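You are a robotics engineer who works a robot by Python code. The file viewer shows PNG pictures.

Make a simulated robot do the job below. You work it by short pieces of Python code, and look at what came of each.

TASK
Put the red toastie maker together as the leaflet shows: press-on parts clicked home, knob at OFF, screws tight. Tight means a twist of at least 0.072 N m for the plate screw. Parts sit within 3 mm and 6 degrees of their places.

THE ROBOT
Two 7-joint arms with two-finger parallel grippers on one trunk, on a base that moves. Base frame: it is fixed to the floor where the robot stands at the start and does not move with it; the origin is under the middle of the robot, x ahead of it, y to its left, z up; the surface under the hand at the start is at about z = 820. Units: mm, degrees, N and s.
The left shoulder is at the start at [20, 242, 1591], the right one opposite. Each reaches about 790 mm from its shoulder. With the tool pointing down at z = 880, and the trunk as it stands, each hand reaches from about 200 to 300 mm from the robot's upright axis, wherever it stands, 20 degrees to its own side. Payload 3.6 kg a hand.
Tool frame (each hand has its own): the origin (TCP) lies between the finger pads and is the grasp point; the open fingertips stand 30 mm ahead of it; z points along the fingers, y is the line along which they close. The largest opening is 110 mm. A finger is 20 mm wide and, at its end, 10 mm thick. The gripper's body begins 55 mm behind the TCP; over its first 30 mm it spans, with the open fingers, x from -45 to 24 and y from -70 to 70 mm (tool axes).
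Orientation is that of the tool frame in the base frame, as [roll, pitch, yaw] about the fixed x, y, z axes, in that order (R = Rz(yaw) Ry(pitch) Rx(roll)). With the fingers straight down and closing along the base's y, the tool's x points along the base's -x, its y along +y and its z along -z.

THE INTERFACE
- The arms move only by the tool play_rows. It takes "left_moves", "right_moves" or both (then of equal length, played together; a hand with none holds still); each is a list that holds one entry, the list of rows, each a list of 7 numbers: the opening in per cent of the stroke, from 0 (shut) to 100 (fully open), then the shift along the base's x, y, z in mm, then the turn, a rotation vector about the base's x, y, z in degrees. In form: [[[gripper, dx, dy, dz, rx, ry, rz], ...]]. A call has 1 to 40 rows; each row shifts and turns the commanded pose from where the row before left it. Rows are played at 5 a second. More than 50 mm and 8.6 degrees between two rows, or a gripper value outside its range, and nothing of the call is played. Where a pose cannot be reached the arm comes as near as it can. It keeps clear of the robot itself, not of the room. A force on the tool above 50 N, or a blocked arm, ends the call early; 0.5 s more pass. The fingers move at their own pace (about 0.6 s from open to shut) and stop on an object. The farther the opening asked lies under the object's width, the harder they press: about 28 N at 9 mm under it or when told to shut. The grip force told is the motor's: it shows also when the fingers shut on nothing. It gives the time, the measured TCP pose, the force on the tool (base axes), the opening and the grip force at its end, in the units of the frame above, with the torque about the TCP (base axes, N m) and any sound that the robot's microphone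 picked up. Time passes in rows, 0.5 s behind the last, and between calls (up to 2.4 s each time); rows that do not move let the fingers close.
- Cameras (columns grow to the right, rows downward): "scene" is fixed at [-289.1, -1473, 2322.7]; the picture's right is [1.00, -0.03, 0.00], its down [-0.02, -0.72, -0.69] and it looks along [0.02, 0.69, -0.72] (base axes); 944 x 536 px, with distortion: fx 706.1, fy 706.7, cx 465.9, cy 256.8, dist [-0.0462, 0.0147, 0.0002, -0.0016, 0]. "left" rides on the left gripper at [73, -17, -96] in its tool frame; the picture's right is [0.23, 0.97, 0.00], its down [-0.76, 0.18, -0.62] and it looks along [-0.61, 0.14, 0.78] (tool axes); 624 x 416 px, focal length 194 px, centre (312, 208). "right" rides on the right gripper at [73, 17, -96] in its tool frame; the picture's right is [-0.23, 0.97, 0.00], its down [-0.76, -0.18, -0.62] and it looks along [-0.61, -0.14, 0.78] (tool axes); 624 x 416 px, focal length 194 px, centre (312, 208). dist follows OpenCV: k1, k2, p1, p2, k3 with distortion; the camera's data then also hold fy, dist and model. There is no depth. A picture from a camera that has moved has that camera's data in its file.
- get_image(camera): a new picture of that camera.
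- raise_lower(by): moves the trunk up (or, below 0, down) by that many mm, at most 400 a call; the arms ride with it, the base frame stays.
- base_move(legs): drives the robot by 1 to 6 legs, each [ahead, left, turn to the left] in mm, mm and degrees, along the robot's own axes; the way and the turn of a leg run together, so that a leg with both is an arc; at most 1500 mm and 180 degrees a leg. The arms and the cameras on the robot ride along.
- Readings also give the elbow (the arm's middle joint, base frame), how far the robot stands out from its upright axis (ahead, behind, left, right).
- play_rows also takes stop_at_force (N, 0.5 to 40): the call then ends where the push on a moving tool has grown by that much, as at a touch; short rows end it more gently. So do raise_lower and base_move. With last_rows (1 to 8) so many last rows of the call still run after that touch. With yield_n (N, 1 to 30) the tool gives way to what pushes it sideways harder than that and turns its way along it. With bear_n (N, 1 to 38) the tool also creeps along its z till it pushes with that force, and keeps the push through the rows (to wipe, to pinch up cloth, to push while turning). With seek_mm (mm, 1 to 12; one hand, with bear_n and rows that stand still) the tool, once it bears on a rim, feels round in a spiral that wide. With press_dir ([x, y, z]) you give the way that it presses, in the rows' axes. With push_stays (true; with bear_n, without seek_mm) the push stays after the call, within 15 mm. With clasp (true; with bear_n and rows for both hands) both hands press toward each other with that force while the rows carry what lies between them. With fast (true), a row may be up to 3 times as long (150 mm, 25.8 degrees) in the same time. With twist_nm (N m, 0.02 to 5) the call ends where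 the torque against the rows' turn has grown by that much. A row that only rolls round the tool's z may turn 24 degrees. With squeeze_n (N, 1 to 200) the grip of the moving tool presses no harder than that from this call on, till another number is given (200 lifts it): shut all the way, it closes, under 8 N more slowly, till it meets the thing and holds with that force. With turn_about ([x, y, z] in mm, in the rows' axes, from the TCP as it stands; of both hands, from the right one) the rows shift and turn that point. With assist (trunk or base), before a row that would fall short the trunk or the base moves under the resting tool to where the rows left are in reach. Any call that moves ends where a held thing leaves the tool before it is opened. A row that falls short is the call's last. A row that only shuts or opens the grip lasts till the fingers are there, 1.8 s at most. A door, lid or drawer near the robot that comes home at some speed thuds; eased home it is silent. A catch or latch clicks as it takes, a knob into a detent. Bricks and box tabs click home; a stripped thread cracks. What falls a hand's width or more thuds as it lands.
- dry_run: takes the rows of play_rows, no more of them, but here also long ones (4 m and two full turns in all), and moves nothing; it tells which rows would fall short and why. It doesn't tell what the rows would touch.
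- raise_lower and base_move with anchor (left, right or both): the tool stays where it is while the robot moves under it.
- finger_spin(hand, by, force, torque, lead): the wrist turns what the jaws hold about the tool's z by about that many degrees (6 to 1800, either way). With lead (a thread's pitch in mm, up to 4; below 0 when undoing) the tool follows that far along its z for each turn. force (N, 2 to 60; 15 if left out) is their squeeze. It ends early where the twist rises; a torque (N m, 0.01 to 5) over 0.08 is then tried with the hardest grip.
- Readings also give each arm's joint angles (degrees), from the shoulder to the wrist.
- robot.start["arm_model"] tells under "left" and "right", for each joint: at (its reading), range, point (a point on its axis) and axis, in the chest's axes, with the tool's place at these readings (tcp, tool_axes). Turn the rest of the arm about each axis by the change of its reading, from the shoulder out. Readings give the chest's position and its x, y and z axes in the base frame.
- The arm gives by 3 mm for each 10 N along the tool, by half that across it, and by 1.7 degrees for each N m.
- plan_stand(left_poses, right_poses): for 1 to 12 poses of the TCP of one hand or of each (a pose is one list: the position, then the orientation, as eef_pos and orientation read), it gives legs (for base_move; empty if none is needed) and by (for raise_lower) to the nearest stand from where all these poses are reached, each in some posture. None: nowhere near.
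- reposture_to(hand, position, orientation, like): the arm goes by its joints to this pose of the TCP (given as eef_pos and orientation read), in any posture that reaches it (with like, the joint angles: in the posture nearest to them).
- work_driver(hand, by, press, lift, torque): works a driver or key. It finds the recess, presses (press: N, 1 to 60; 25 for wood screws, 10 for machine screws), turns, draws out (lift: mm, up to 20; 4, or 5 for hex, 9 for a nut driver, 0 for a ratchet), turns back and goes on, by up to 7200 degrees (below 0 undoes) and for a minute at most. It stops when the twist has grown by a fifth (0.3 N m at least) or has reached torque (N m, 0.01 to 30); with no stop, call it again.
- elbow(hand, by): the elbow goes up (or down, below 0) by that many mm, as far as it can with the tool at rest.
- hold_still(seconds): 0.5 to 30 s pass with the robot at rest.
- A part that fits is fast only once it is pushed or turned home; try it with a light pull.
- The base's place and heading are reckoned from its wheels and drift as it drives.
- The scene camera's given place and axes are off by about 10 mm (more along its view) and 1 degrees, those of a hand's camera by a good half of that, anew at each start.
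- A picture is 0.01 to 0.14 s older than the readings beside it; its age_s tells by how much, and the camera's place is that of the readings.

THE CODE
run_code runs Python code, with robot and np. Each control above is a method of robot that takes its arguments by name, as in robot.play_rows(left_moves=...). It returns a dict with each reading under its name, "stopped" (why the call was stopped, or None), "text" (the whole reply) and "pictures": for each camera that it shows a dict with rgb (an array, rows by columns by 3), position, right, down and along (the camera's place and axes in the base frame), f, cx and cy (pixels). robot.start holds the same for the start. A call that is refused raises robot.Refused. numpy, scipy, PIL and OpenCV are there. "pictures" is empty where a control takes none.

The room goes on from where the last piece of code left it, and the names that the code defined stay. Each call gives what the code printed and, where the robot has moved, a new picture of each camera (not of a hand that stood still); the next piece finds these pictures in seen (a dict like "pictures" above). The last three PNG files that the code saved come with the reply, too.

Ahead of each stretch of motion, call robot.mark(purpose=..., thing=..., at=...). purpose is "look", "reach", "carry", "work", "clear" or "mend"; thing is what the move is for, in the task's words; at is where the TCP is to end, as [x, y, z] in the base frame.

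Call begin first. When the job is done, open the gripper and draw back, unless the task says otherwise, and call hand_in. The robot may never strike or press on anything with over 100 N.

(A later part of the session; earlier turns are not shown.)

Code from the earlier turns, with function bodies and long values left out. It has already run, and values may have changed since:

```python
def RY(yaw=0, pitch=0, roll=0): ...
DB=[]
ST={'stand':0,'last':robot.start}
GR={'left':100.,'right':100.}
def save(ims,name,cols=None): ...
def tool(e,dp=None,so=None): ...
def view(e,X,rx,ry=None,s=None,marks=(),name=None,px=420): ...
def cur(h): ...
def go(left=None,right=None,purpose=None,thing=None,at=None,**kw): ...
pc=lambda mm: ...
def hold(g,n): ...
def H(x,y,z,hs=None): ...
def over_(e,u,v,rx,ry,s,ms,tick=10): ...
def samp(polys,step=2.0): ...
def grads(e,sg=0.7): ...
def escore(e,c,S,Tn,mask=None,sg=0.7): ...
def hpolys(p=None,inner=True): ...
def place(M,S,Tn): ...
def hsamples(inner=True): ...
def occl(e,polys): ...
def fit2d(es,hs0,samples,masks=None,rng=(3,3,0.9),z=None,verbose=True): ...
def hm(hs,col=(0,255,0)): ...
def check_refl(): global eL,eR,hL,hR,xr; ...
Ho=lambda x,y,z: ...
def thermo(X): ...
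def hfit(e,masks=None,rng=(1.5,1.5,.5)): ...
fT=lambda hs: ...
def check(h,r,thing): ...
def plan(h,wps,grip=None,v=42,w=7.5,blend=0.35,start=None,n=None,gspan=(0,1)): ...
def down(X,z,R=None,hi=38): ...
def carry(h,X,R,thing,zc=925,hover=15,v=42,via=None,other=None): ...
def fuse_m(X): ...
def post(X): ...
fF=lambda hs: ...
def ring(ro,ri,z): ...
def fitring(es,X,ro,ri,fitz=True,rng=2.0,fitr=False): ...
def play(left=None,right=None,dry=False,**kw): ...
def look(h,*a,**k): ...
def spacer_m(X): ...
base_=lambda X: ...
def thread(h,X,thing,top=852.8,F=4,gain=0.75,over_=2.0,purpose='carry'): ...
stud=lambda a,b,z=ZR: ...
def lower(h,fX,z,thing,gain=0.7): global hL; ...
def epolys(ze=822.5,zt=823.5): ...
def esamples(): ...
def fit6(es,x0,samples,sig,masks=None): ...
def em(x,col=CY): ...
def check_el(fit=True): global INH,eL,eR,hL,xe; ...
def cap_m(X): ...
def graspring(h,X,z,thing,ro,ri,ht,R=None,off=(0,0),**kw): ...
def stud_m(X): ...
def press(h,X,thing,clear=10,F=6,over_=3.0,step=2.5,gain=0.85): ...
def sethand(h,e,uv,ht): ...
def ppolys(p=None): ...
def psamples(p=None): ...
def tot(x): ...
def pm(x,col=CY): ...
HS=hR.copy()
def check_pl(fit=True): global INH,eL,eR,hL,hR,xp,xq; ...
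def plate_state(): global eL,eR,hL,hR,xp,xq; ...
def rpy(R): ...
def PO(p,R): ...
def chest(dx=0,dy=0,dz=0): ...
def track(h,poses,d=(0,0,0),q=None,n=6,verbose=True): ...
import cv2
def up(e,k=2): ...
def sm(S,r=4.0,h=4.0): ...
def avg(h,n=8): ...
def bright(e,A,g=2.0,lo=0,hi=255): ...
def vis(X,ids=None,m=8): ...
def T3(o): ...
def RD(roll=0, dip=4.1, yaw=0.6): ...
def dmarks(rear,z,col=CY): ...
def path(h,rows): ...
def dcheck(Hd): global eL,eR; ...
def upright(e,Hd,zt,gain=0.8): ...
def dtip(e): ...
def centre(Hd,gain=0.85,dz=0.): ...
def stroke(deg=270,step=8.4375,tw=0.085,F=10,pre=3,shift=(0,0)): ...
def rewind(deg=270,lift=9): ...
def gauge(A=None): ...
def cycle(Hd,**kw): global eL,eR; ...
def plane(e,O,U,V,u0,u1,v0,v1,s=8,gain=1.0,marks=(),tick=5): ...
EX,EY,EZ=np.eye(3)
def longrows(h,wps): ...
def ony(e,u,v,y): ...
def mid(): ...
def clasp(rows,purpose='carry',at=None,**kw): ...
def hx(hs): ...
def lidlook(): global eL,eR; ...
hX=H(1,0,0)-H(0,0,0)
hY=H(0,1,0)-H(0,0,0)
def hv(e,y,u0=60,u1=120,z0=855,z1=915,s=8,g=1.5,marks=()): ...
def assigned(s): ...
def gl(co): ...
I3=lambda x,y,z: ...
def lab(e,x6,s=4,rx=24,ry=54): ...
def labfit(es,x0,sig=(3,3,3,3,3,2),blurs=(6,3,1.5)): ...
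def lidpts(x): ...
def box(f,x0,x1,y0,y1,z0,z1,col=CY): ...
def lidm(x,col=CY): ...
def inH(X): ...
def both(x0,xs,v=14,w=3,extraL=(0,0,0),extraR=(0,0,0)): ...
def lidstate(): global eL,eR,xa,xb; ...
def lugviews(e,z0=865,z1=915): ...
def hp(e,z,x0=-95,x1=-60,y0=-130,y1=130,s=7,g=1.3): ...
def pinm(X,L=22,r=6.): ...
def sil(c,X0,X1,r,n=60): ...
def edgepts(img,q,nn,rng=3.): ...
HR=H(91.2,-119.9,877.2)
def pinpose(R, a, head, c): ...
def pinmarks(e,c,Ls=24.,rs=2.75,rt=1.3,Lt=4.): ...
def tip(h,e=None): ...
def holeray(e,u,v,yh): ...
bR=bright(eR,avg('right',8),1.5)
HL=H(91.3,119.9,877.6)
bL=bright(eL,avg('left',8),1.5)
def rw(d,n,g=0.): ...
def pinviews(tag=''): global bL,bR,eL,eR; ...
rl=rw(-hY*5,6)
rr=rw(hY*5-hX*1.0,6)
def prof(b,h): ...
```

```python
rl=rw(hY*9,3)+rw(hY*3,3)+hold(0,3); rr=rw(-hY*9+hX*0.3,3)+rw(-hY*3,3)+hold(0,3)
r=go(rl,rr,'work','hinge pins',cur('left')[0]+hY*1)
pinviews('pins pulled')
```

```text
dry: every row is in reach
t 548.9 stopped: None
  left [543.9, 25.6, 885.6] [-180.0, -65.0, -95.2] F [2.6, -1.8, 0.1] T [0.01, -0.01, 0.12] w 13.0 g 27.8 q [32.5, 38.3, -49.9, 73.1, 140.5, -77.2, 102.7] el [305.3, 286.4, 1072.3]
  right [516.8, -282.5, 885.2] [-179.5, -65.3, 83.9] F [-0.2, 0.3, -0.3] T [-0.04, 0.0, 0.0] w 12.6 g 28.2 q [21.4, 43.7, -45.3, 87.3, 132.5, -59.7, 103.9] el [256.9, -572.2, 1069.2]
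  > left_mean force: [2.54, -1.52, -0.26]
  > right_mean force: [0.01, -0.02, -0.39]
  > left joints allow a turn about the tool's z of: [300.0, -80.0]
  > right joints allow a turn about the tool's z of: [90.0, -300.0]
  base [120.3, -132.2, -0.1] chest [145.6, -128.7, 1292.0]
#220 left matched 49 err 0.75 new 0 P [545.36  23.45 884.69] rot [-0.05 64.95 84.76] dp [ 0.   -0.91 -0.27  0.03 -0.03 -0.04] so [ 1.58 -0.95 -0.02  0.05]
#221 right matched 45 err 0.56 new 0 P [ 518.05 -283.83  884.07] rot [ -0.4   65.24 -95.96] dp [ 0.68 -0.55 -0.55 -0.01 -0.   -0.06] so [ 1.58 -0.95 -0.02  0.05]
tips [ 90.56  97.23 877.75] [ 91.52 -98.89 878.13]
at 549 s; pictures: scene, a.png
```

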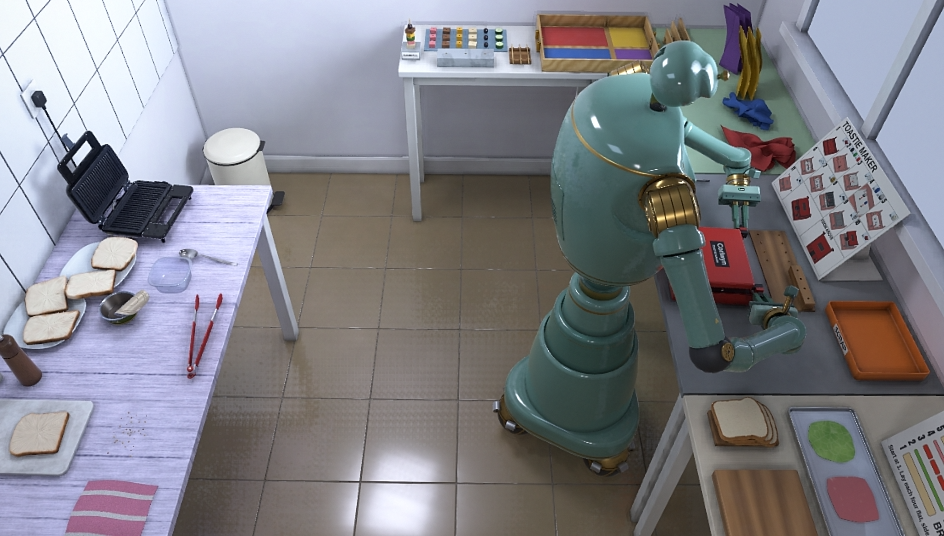

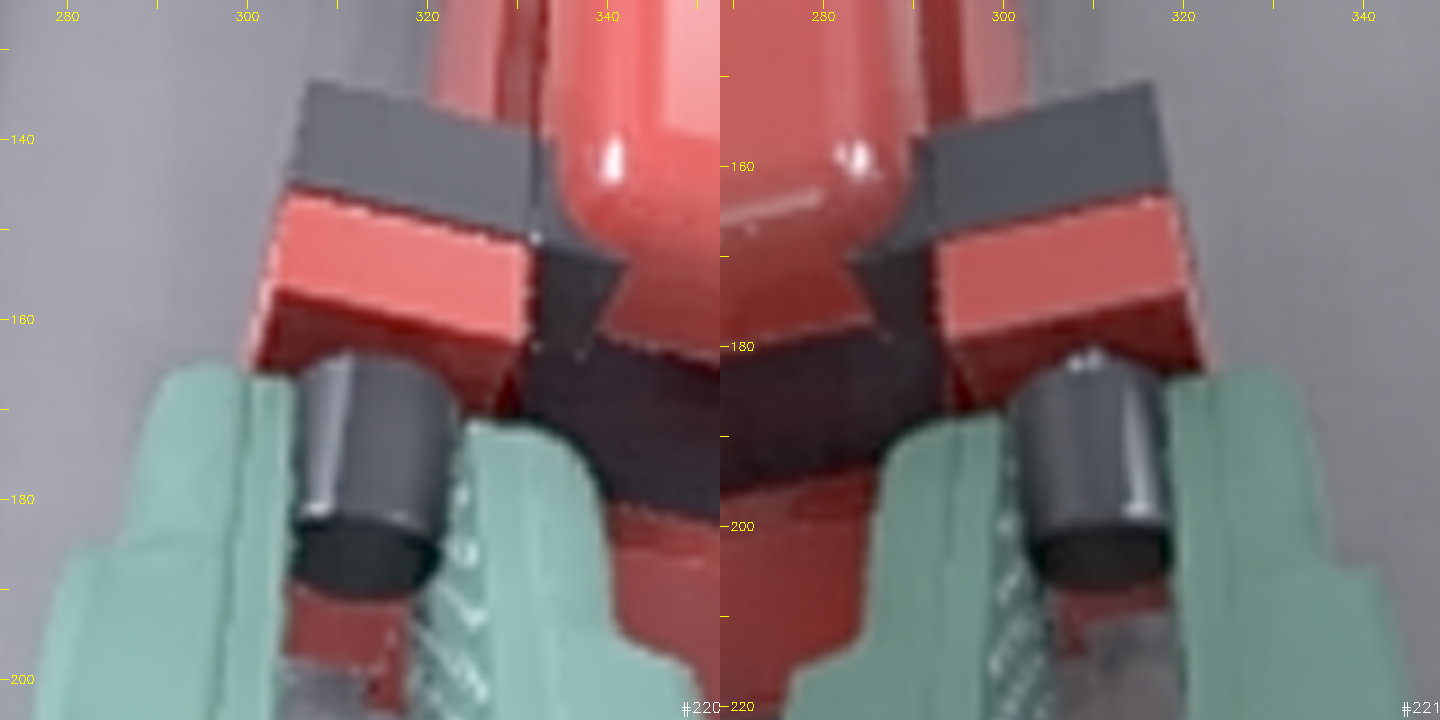

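```python
import linecache
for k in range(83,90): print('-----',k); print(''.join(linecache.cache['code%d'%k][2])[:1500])
print([(i,DB[i]['P'].round(2) if hasattr(DB[i]['P'],'round') else DB[i]['P'],tool(DB[i])[0].round(2)) for i in (71,72,73,74)])
save([view(DB[i],tool(DB[i])[0]+tool(DB[i])[1]@[0,0,30],30,px=380) for i in (71,72,73,74)],'a.png',4)
```

```text
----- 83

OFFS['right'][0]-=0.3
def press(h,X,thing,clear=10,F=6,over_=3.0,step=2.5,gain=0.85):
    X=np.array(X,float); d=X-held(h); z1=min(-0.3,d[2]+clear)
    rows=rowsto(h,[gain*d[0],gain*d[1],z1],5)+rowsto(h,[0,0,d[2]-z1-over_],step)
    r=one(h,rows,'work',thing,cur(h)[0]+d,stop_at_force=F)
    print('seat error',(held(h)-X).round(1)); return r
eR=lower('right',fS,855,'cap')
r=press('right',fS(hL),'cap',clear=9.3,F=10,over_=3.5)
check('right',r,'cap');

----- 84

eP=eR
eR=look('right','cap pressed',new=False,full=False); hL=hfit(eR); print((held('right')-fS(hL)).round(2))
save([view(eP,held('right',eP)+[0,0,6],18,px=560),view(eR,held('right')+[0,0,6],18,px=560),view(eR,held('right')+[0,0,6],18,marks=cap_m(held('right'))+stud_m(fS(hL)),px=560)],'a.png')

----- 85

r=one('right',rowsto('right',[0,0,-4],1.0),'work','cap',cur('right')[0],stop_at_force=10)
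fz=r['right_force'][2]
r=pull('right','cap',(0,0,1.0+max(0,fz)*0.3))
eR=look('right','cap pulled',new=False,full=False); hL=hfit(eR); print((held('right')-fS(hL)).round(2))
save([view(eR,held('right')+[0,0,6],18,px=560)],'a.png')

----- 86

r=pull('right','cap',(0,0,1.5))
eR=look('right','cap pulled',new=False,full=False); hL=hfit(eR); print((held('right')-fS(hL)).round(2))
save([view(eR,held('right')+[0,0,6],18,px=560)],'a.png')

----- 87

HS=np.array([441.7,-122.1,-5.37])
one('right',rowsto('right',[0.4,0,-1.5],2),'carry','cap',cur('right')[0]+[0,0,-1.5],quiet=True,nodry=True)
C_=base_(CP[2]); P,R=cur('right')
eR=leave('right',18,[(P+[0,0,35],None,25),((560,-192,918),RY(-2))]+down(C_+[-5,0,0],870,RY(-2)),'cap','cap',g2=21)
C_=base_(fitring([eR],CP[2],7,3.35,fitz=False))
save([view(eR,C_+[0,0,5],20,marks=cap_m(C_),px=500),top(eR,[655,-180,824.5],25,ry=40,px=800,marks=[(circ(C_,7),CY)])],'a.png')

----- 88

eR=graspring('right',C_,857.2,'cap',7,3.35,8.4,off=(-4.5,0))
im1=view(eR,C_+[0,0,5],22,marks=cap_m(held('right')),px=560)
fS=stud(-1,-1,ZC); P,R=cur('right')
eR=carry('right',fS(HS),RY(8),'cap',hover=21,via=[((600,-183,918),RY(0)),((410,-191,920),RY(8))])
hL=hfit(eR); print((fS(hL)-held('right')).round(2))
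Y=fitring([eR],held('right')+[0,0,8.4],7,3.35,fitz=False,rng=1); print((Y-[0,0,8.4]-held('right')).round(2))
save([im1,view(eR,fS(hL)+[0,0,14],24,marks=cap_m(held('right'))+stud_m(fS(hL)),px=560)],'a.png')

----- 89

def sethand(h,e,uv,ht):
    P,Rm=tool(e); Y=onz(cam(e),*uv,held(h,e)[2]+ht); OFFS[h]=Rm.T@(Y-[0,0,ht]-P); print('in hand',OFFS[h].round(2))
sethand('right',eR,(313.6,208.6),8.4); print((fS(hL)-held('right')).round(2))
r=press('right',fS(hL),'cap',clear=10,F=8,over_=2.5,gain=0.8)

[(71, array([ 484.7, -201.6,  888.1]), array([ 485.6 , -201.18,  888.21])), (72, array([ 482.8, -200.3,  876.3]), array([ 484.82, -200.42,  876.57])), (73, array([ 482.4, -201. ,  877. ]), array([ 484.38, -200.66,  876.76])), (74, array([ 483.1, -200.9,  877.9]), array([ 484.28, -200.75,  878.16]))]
at 549 s; pictures: a.png
```

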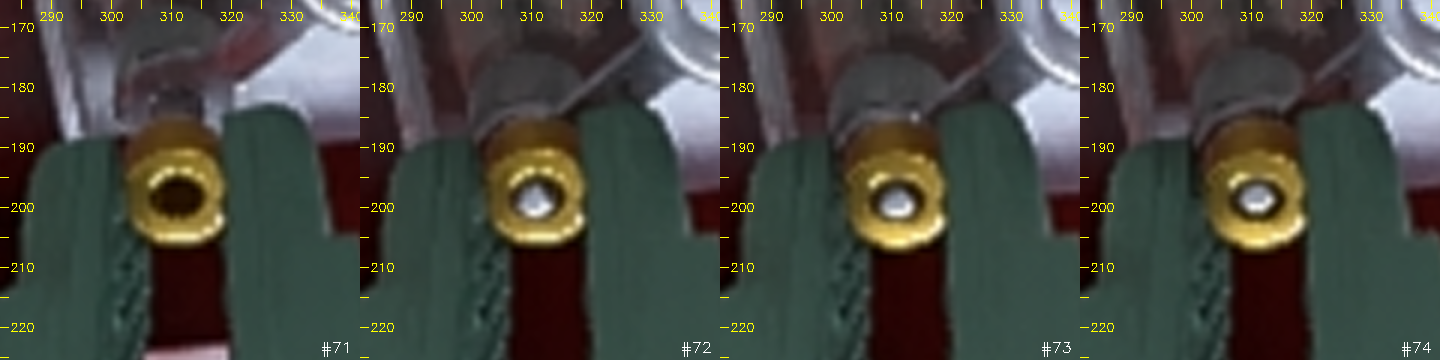

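```python
rl=rw(-hY*5.2+hX*0.7,4)+hold(0,3); rr=rw(hY*5.7-hX*0.2,4)+hold(0,3)
r=go(rl,rr,'work','hinge pins',cur('left')[0]-hY*2,stop_at_force=14)
pinviews('pins home')
```

```text
dry: every row is in reach
t 550.5 stopped: None
  left [544.0, 22.6, 884.6] [179.9, -64.9, -95.4] F [1.4, 6.8, 0.0] T [0.08, 0.02, 0.01] w 13.0 g 28.1 q [32.7, 38.1, -50.1, 73.1, 140.2, -77.1, 102.9] el [306.0, 284.4, 1075.3]
  right [517.4, -281.3, 884.3] [-179.7, -65.1, 84.2] F [-0.4, -7.5, 0.5] T [-0.06, 0.01, 0.0] w 12.6 g 28.5 q [21.7, 43.4, -45.6, 87.4, 131.9, -59.3, 104.3] el [254.8, -573.8, 1067.0]
  > left_mean force: [0.79, 7.41, 0.9]
  > right_mean force: [-0.29, -6.98, 0.64]
  > left joints allow a turn about the tool's z of: [300.0, -80.0]
  > right joints allow a turn about the tool's z of: [90.0, -300.0]
  base [120.3, -132.2, -0.1] chest [145.1, -128.5, 1292.1]
#222 left matched 49 err 0.71 new 0 P [545.93  21.64 884.66] rot [-0.01 64.79 84.64] dp [ 0.29 -0.19 -0.27  0.05  0.01  0.03] so [ 1.58 -0.95 -0.02  0.05]
#223 right matched 46 err 0.73 new 0 P [ 519.06 -280.92  884.06] rot [ -0.25  65.08 -95.84] dp [ 0.86 -0.1  -0.09  0.03  0.01 -0.11] so [ 1.58 -0.95 -0.02  0.05]
tips [ 91.13  95.51 877.56] [ 92.28 -95.92 877.97]
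at 551 s; pictures: scene, a.png
```

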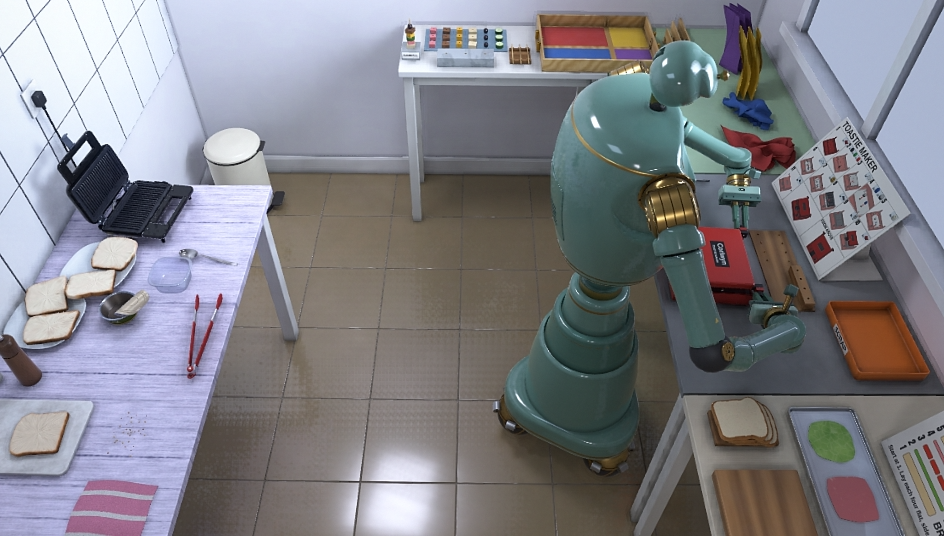

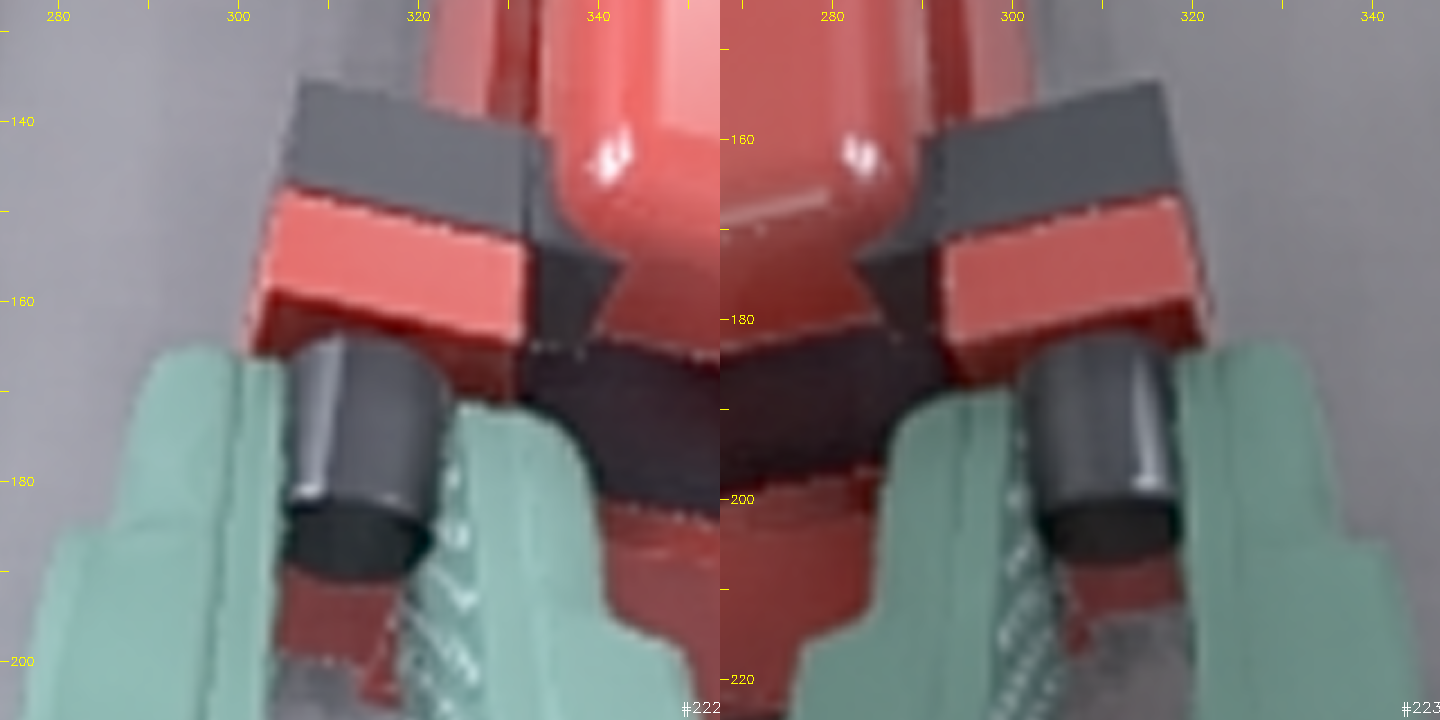

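```python
g=pc(28); R_={}
for h,s in (('left',1),('right',-1)):
    P,R=cur(h); GR[h]=g
    R_[h]=[[0.,*map(float,s*hY*2.3),0,0,0]]+hold(g,1)+plan(h,[(P+s*hY*24+[0,0,3],R,10),(P+s*hY*52+[-10,0,75],RY(s*90+HS[2],-48),24)],n=8)
    GR[h]=0.
r=go(R_['left'],R_['right'],'clear','hinge pins',cur('left')[0]+hY*54+[-10,0,75])
eL=look('left','end'); eR=look('right','end')
bL=bright(eL,avg('left',8),1.4); bR=bright(eR,avg('right',8),1.4)
save([view(bL,HL,32,px=700),view(bR,HR,32,px=700)],'a.png')
save([view(bL,H(-10,40,870),110,ry=80,px=880),view(bR,H(-10,-40,870),110,ry=80,px=880)],'b.png')
```

```text
dry: every row is in reach
t 553.8 stopped: None
  left [539.3, 72.6, 959.1] [179.9, -48.3, -95.4] F [-0.5, 0.6, 0.1] T [-0.01, -0.02, -0.03] w 27.6 g 0.2 q [41.2, 53.6, -54.4, 94.7, 128.9, -75.7, 124.9] el [300.9, 347.6, 1140.2]
  right [501.4, -331.4, 957.2] [179.8, -48.0, 84.7] F [-0.5, 0.1, -0.3] T [-0.04, -0.01, 0.0] w 28.5 g 0.0 q [30.9, 61.6, -51.1, 109.2, 116.9, -58.7, 132.4] el [257.2, -636.0, 1147.7]
  > left joints allow a turn about the tool's z of: [340.0, -50.0]
  > right joints allow a turn about the tool's z of: [40.0, -320.0]
  base [120.3, -132.2, -0.1] chest [145.6, -128.8, 1290.8]
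#224 left matched 51 err 0.57 new 11 P [541.66  71.99 959.03] rot [-0.   48.19 84.52] dp [ 0.95  0.43 -0.18  0.05 -0.04 -0.05] so [ 1.7  -0.88  0.01  0.05]
#225 right matched 36 err 0.56 new 18 P [ 503.96 -332.69  957.51] rot [  0.3   47.99 -95.21] dp [ 0.62 -0.52  0.73  0.06 -0.02 -0.07] so [ 1.7  -0.88  0.01  0.05]
at 554 s; pictures: scene, right, left, a.png, b.png
```

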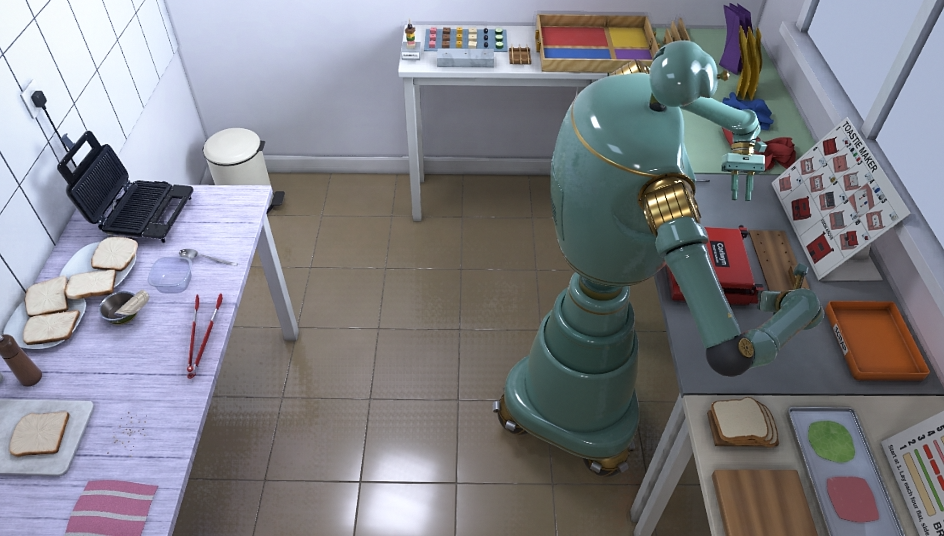

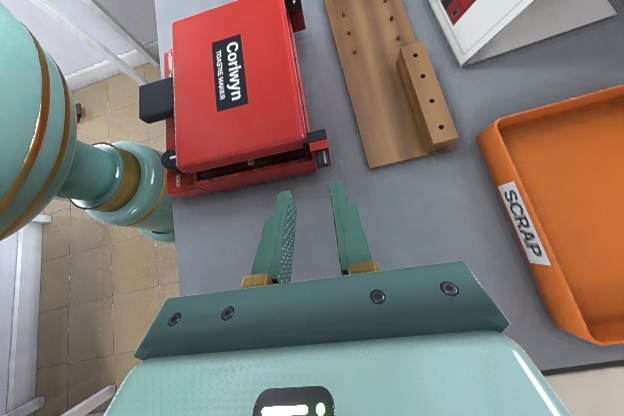

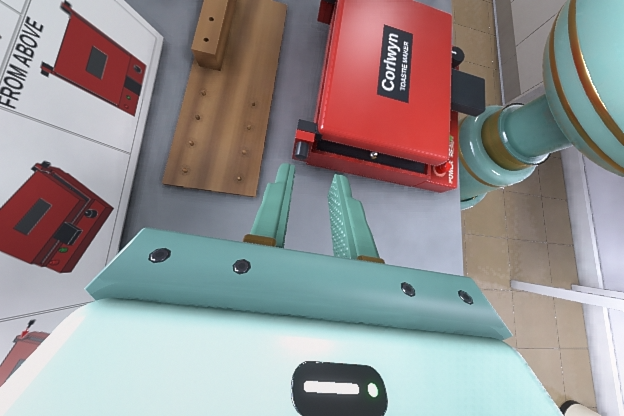

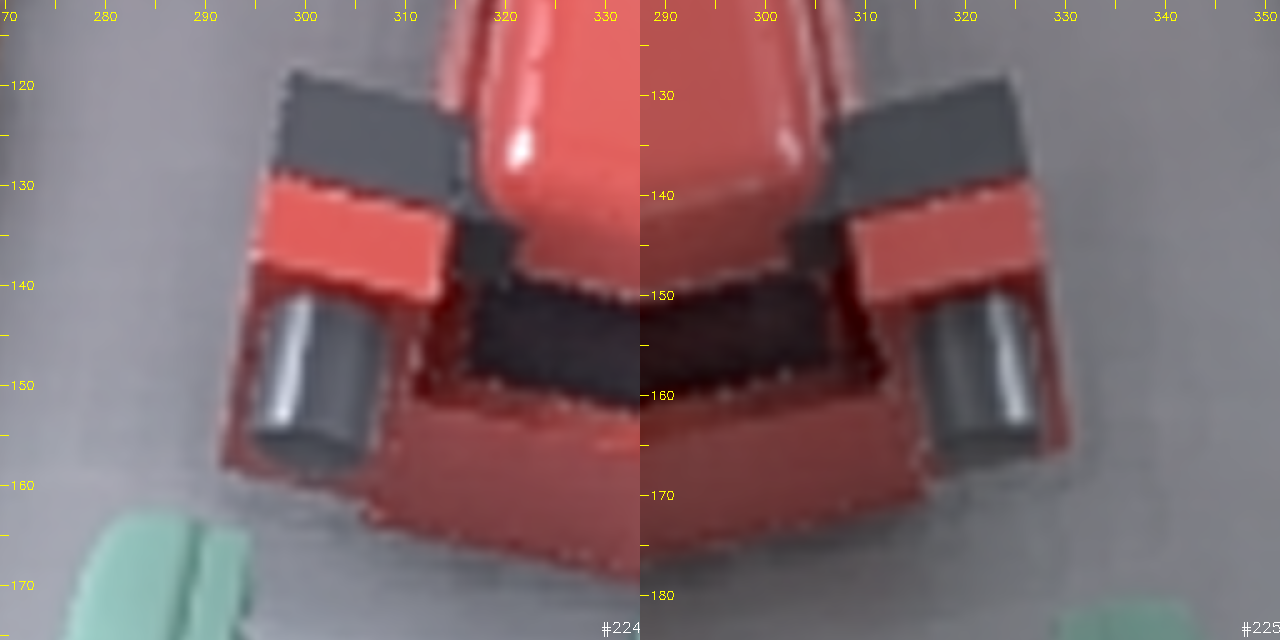

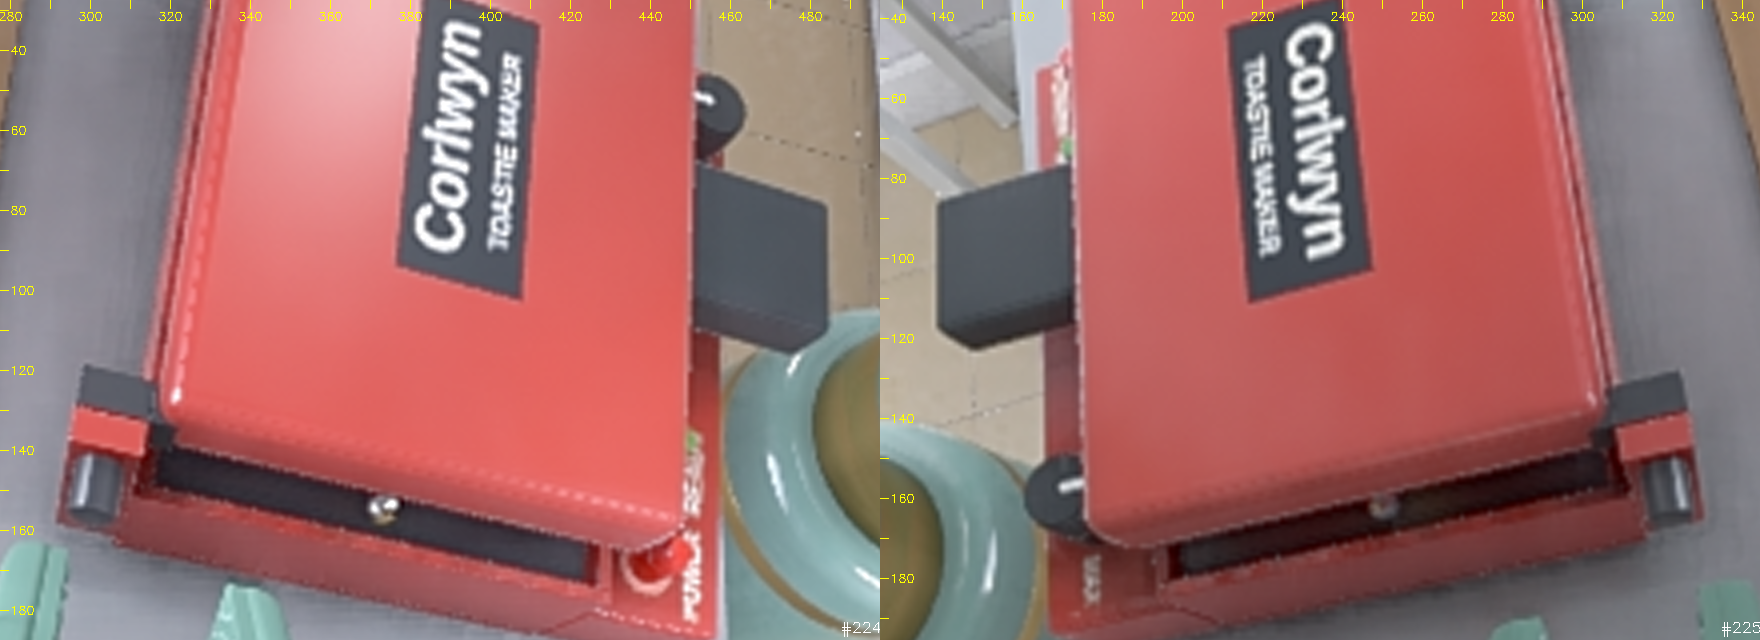

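```python
save([plane(bL,H(0,0,884.5),hX,hY,72,112,92,146,10,1.0,tick=2.5),plane(bR,H(0,0,884.5),hX,hY,72,112,-146,-92,10,1.0,tick=2.5),plane(bR,H(0,0,866),hX,hY,-135,-75,-110,-50,9,1.0)],'a.png')
save([plane(b,H(0,0,896.7),hX,hY,-140,110,-130,130,3.2,1.0,tick=10) for b in (bL,bR)],'b.png')
s0=robot.start['pictures']['scene']['rgb']; s1=robot.get_image(camera='scene')['pictures']['scene']['rgb']
save([cv2.resize(a[60:536,560:944],None,fx=2,fy=2,interpolation=cv2.INTER_CUBIC) for a in (s0,s1)],'c.png')
```

```text
at 554 s; pictures: a.png, b.png, c.png
```

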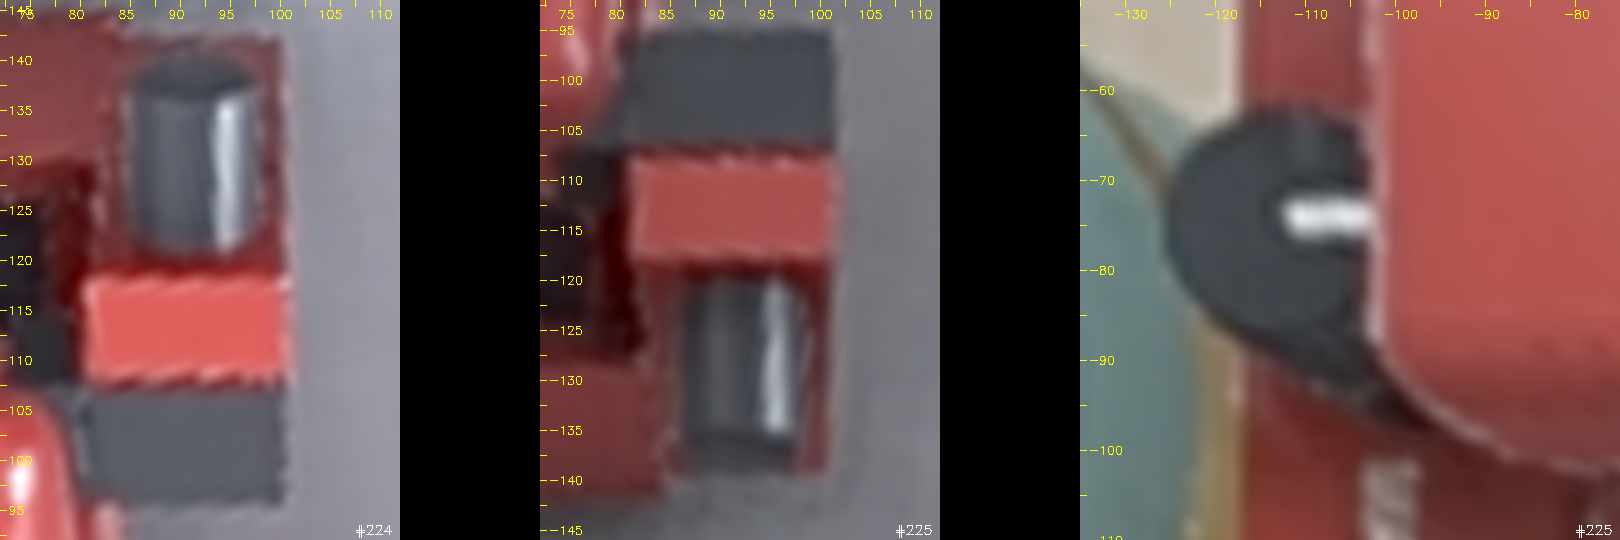

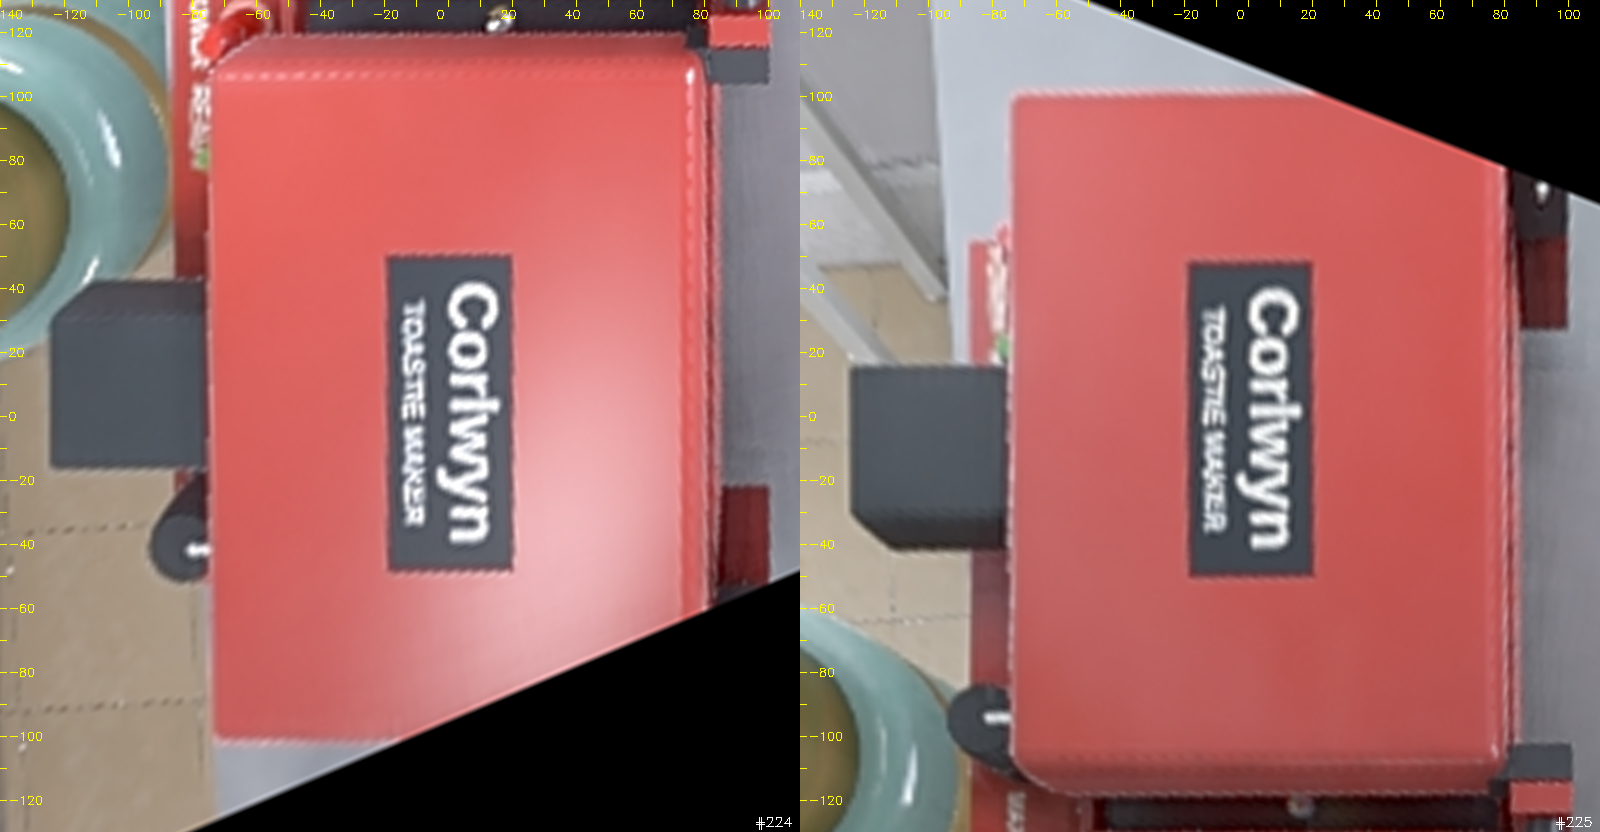

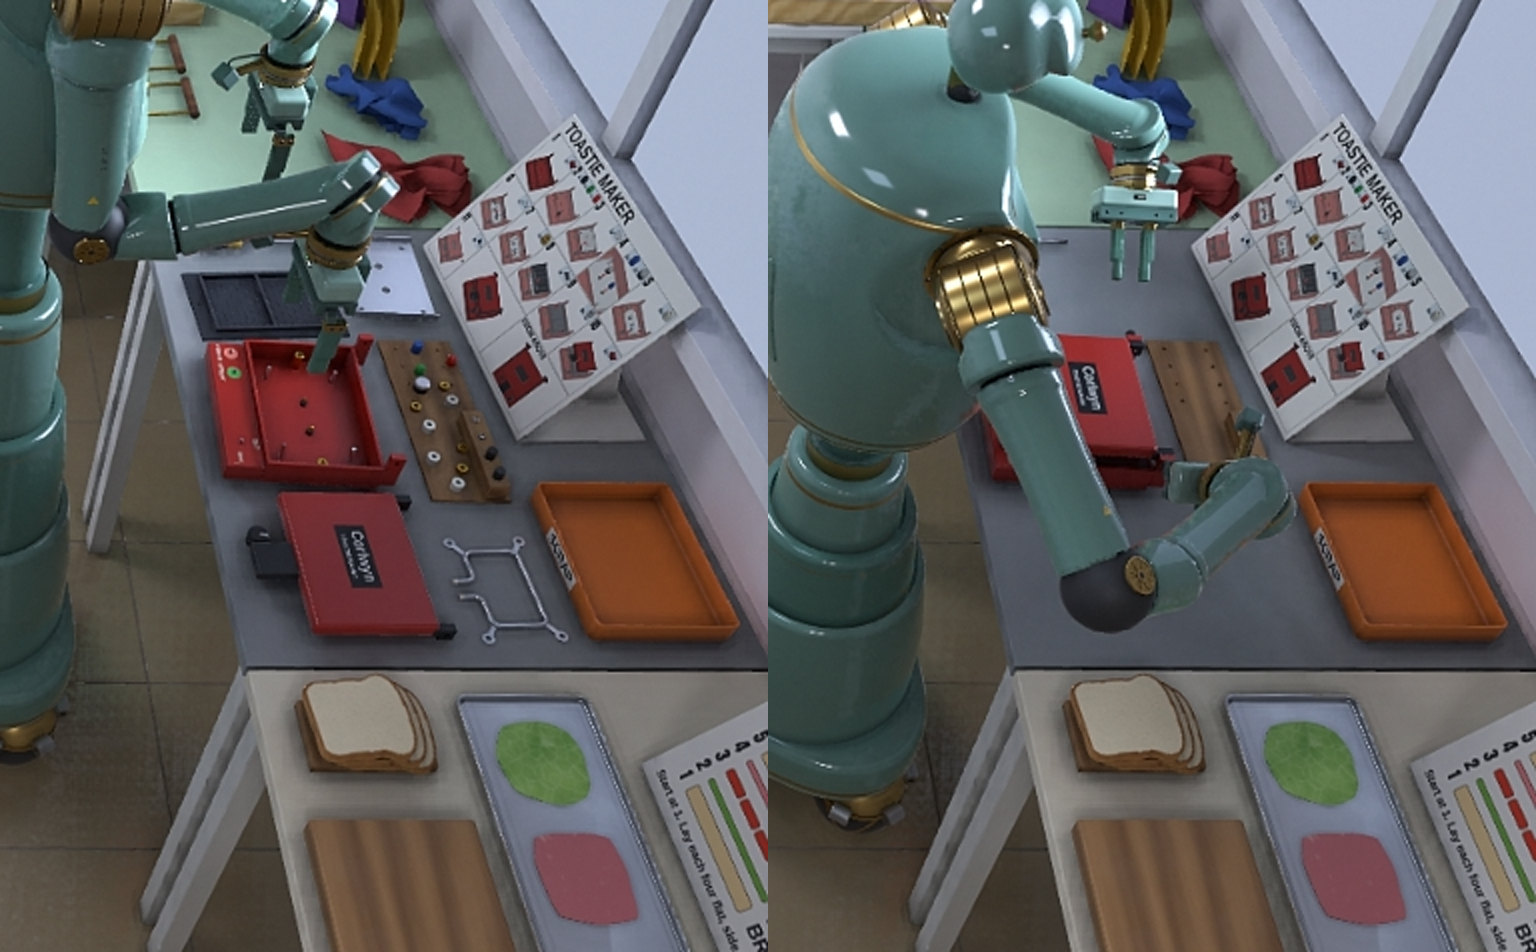

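Request:
hand_in()

```text
Handed in.
```

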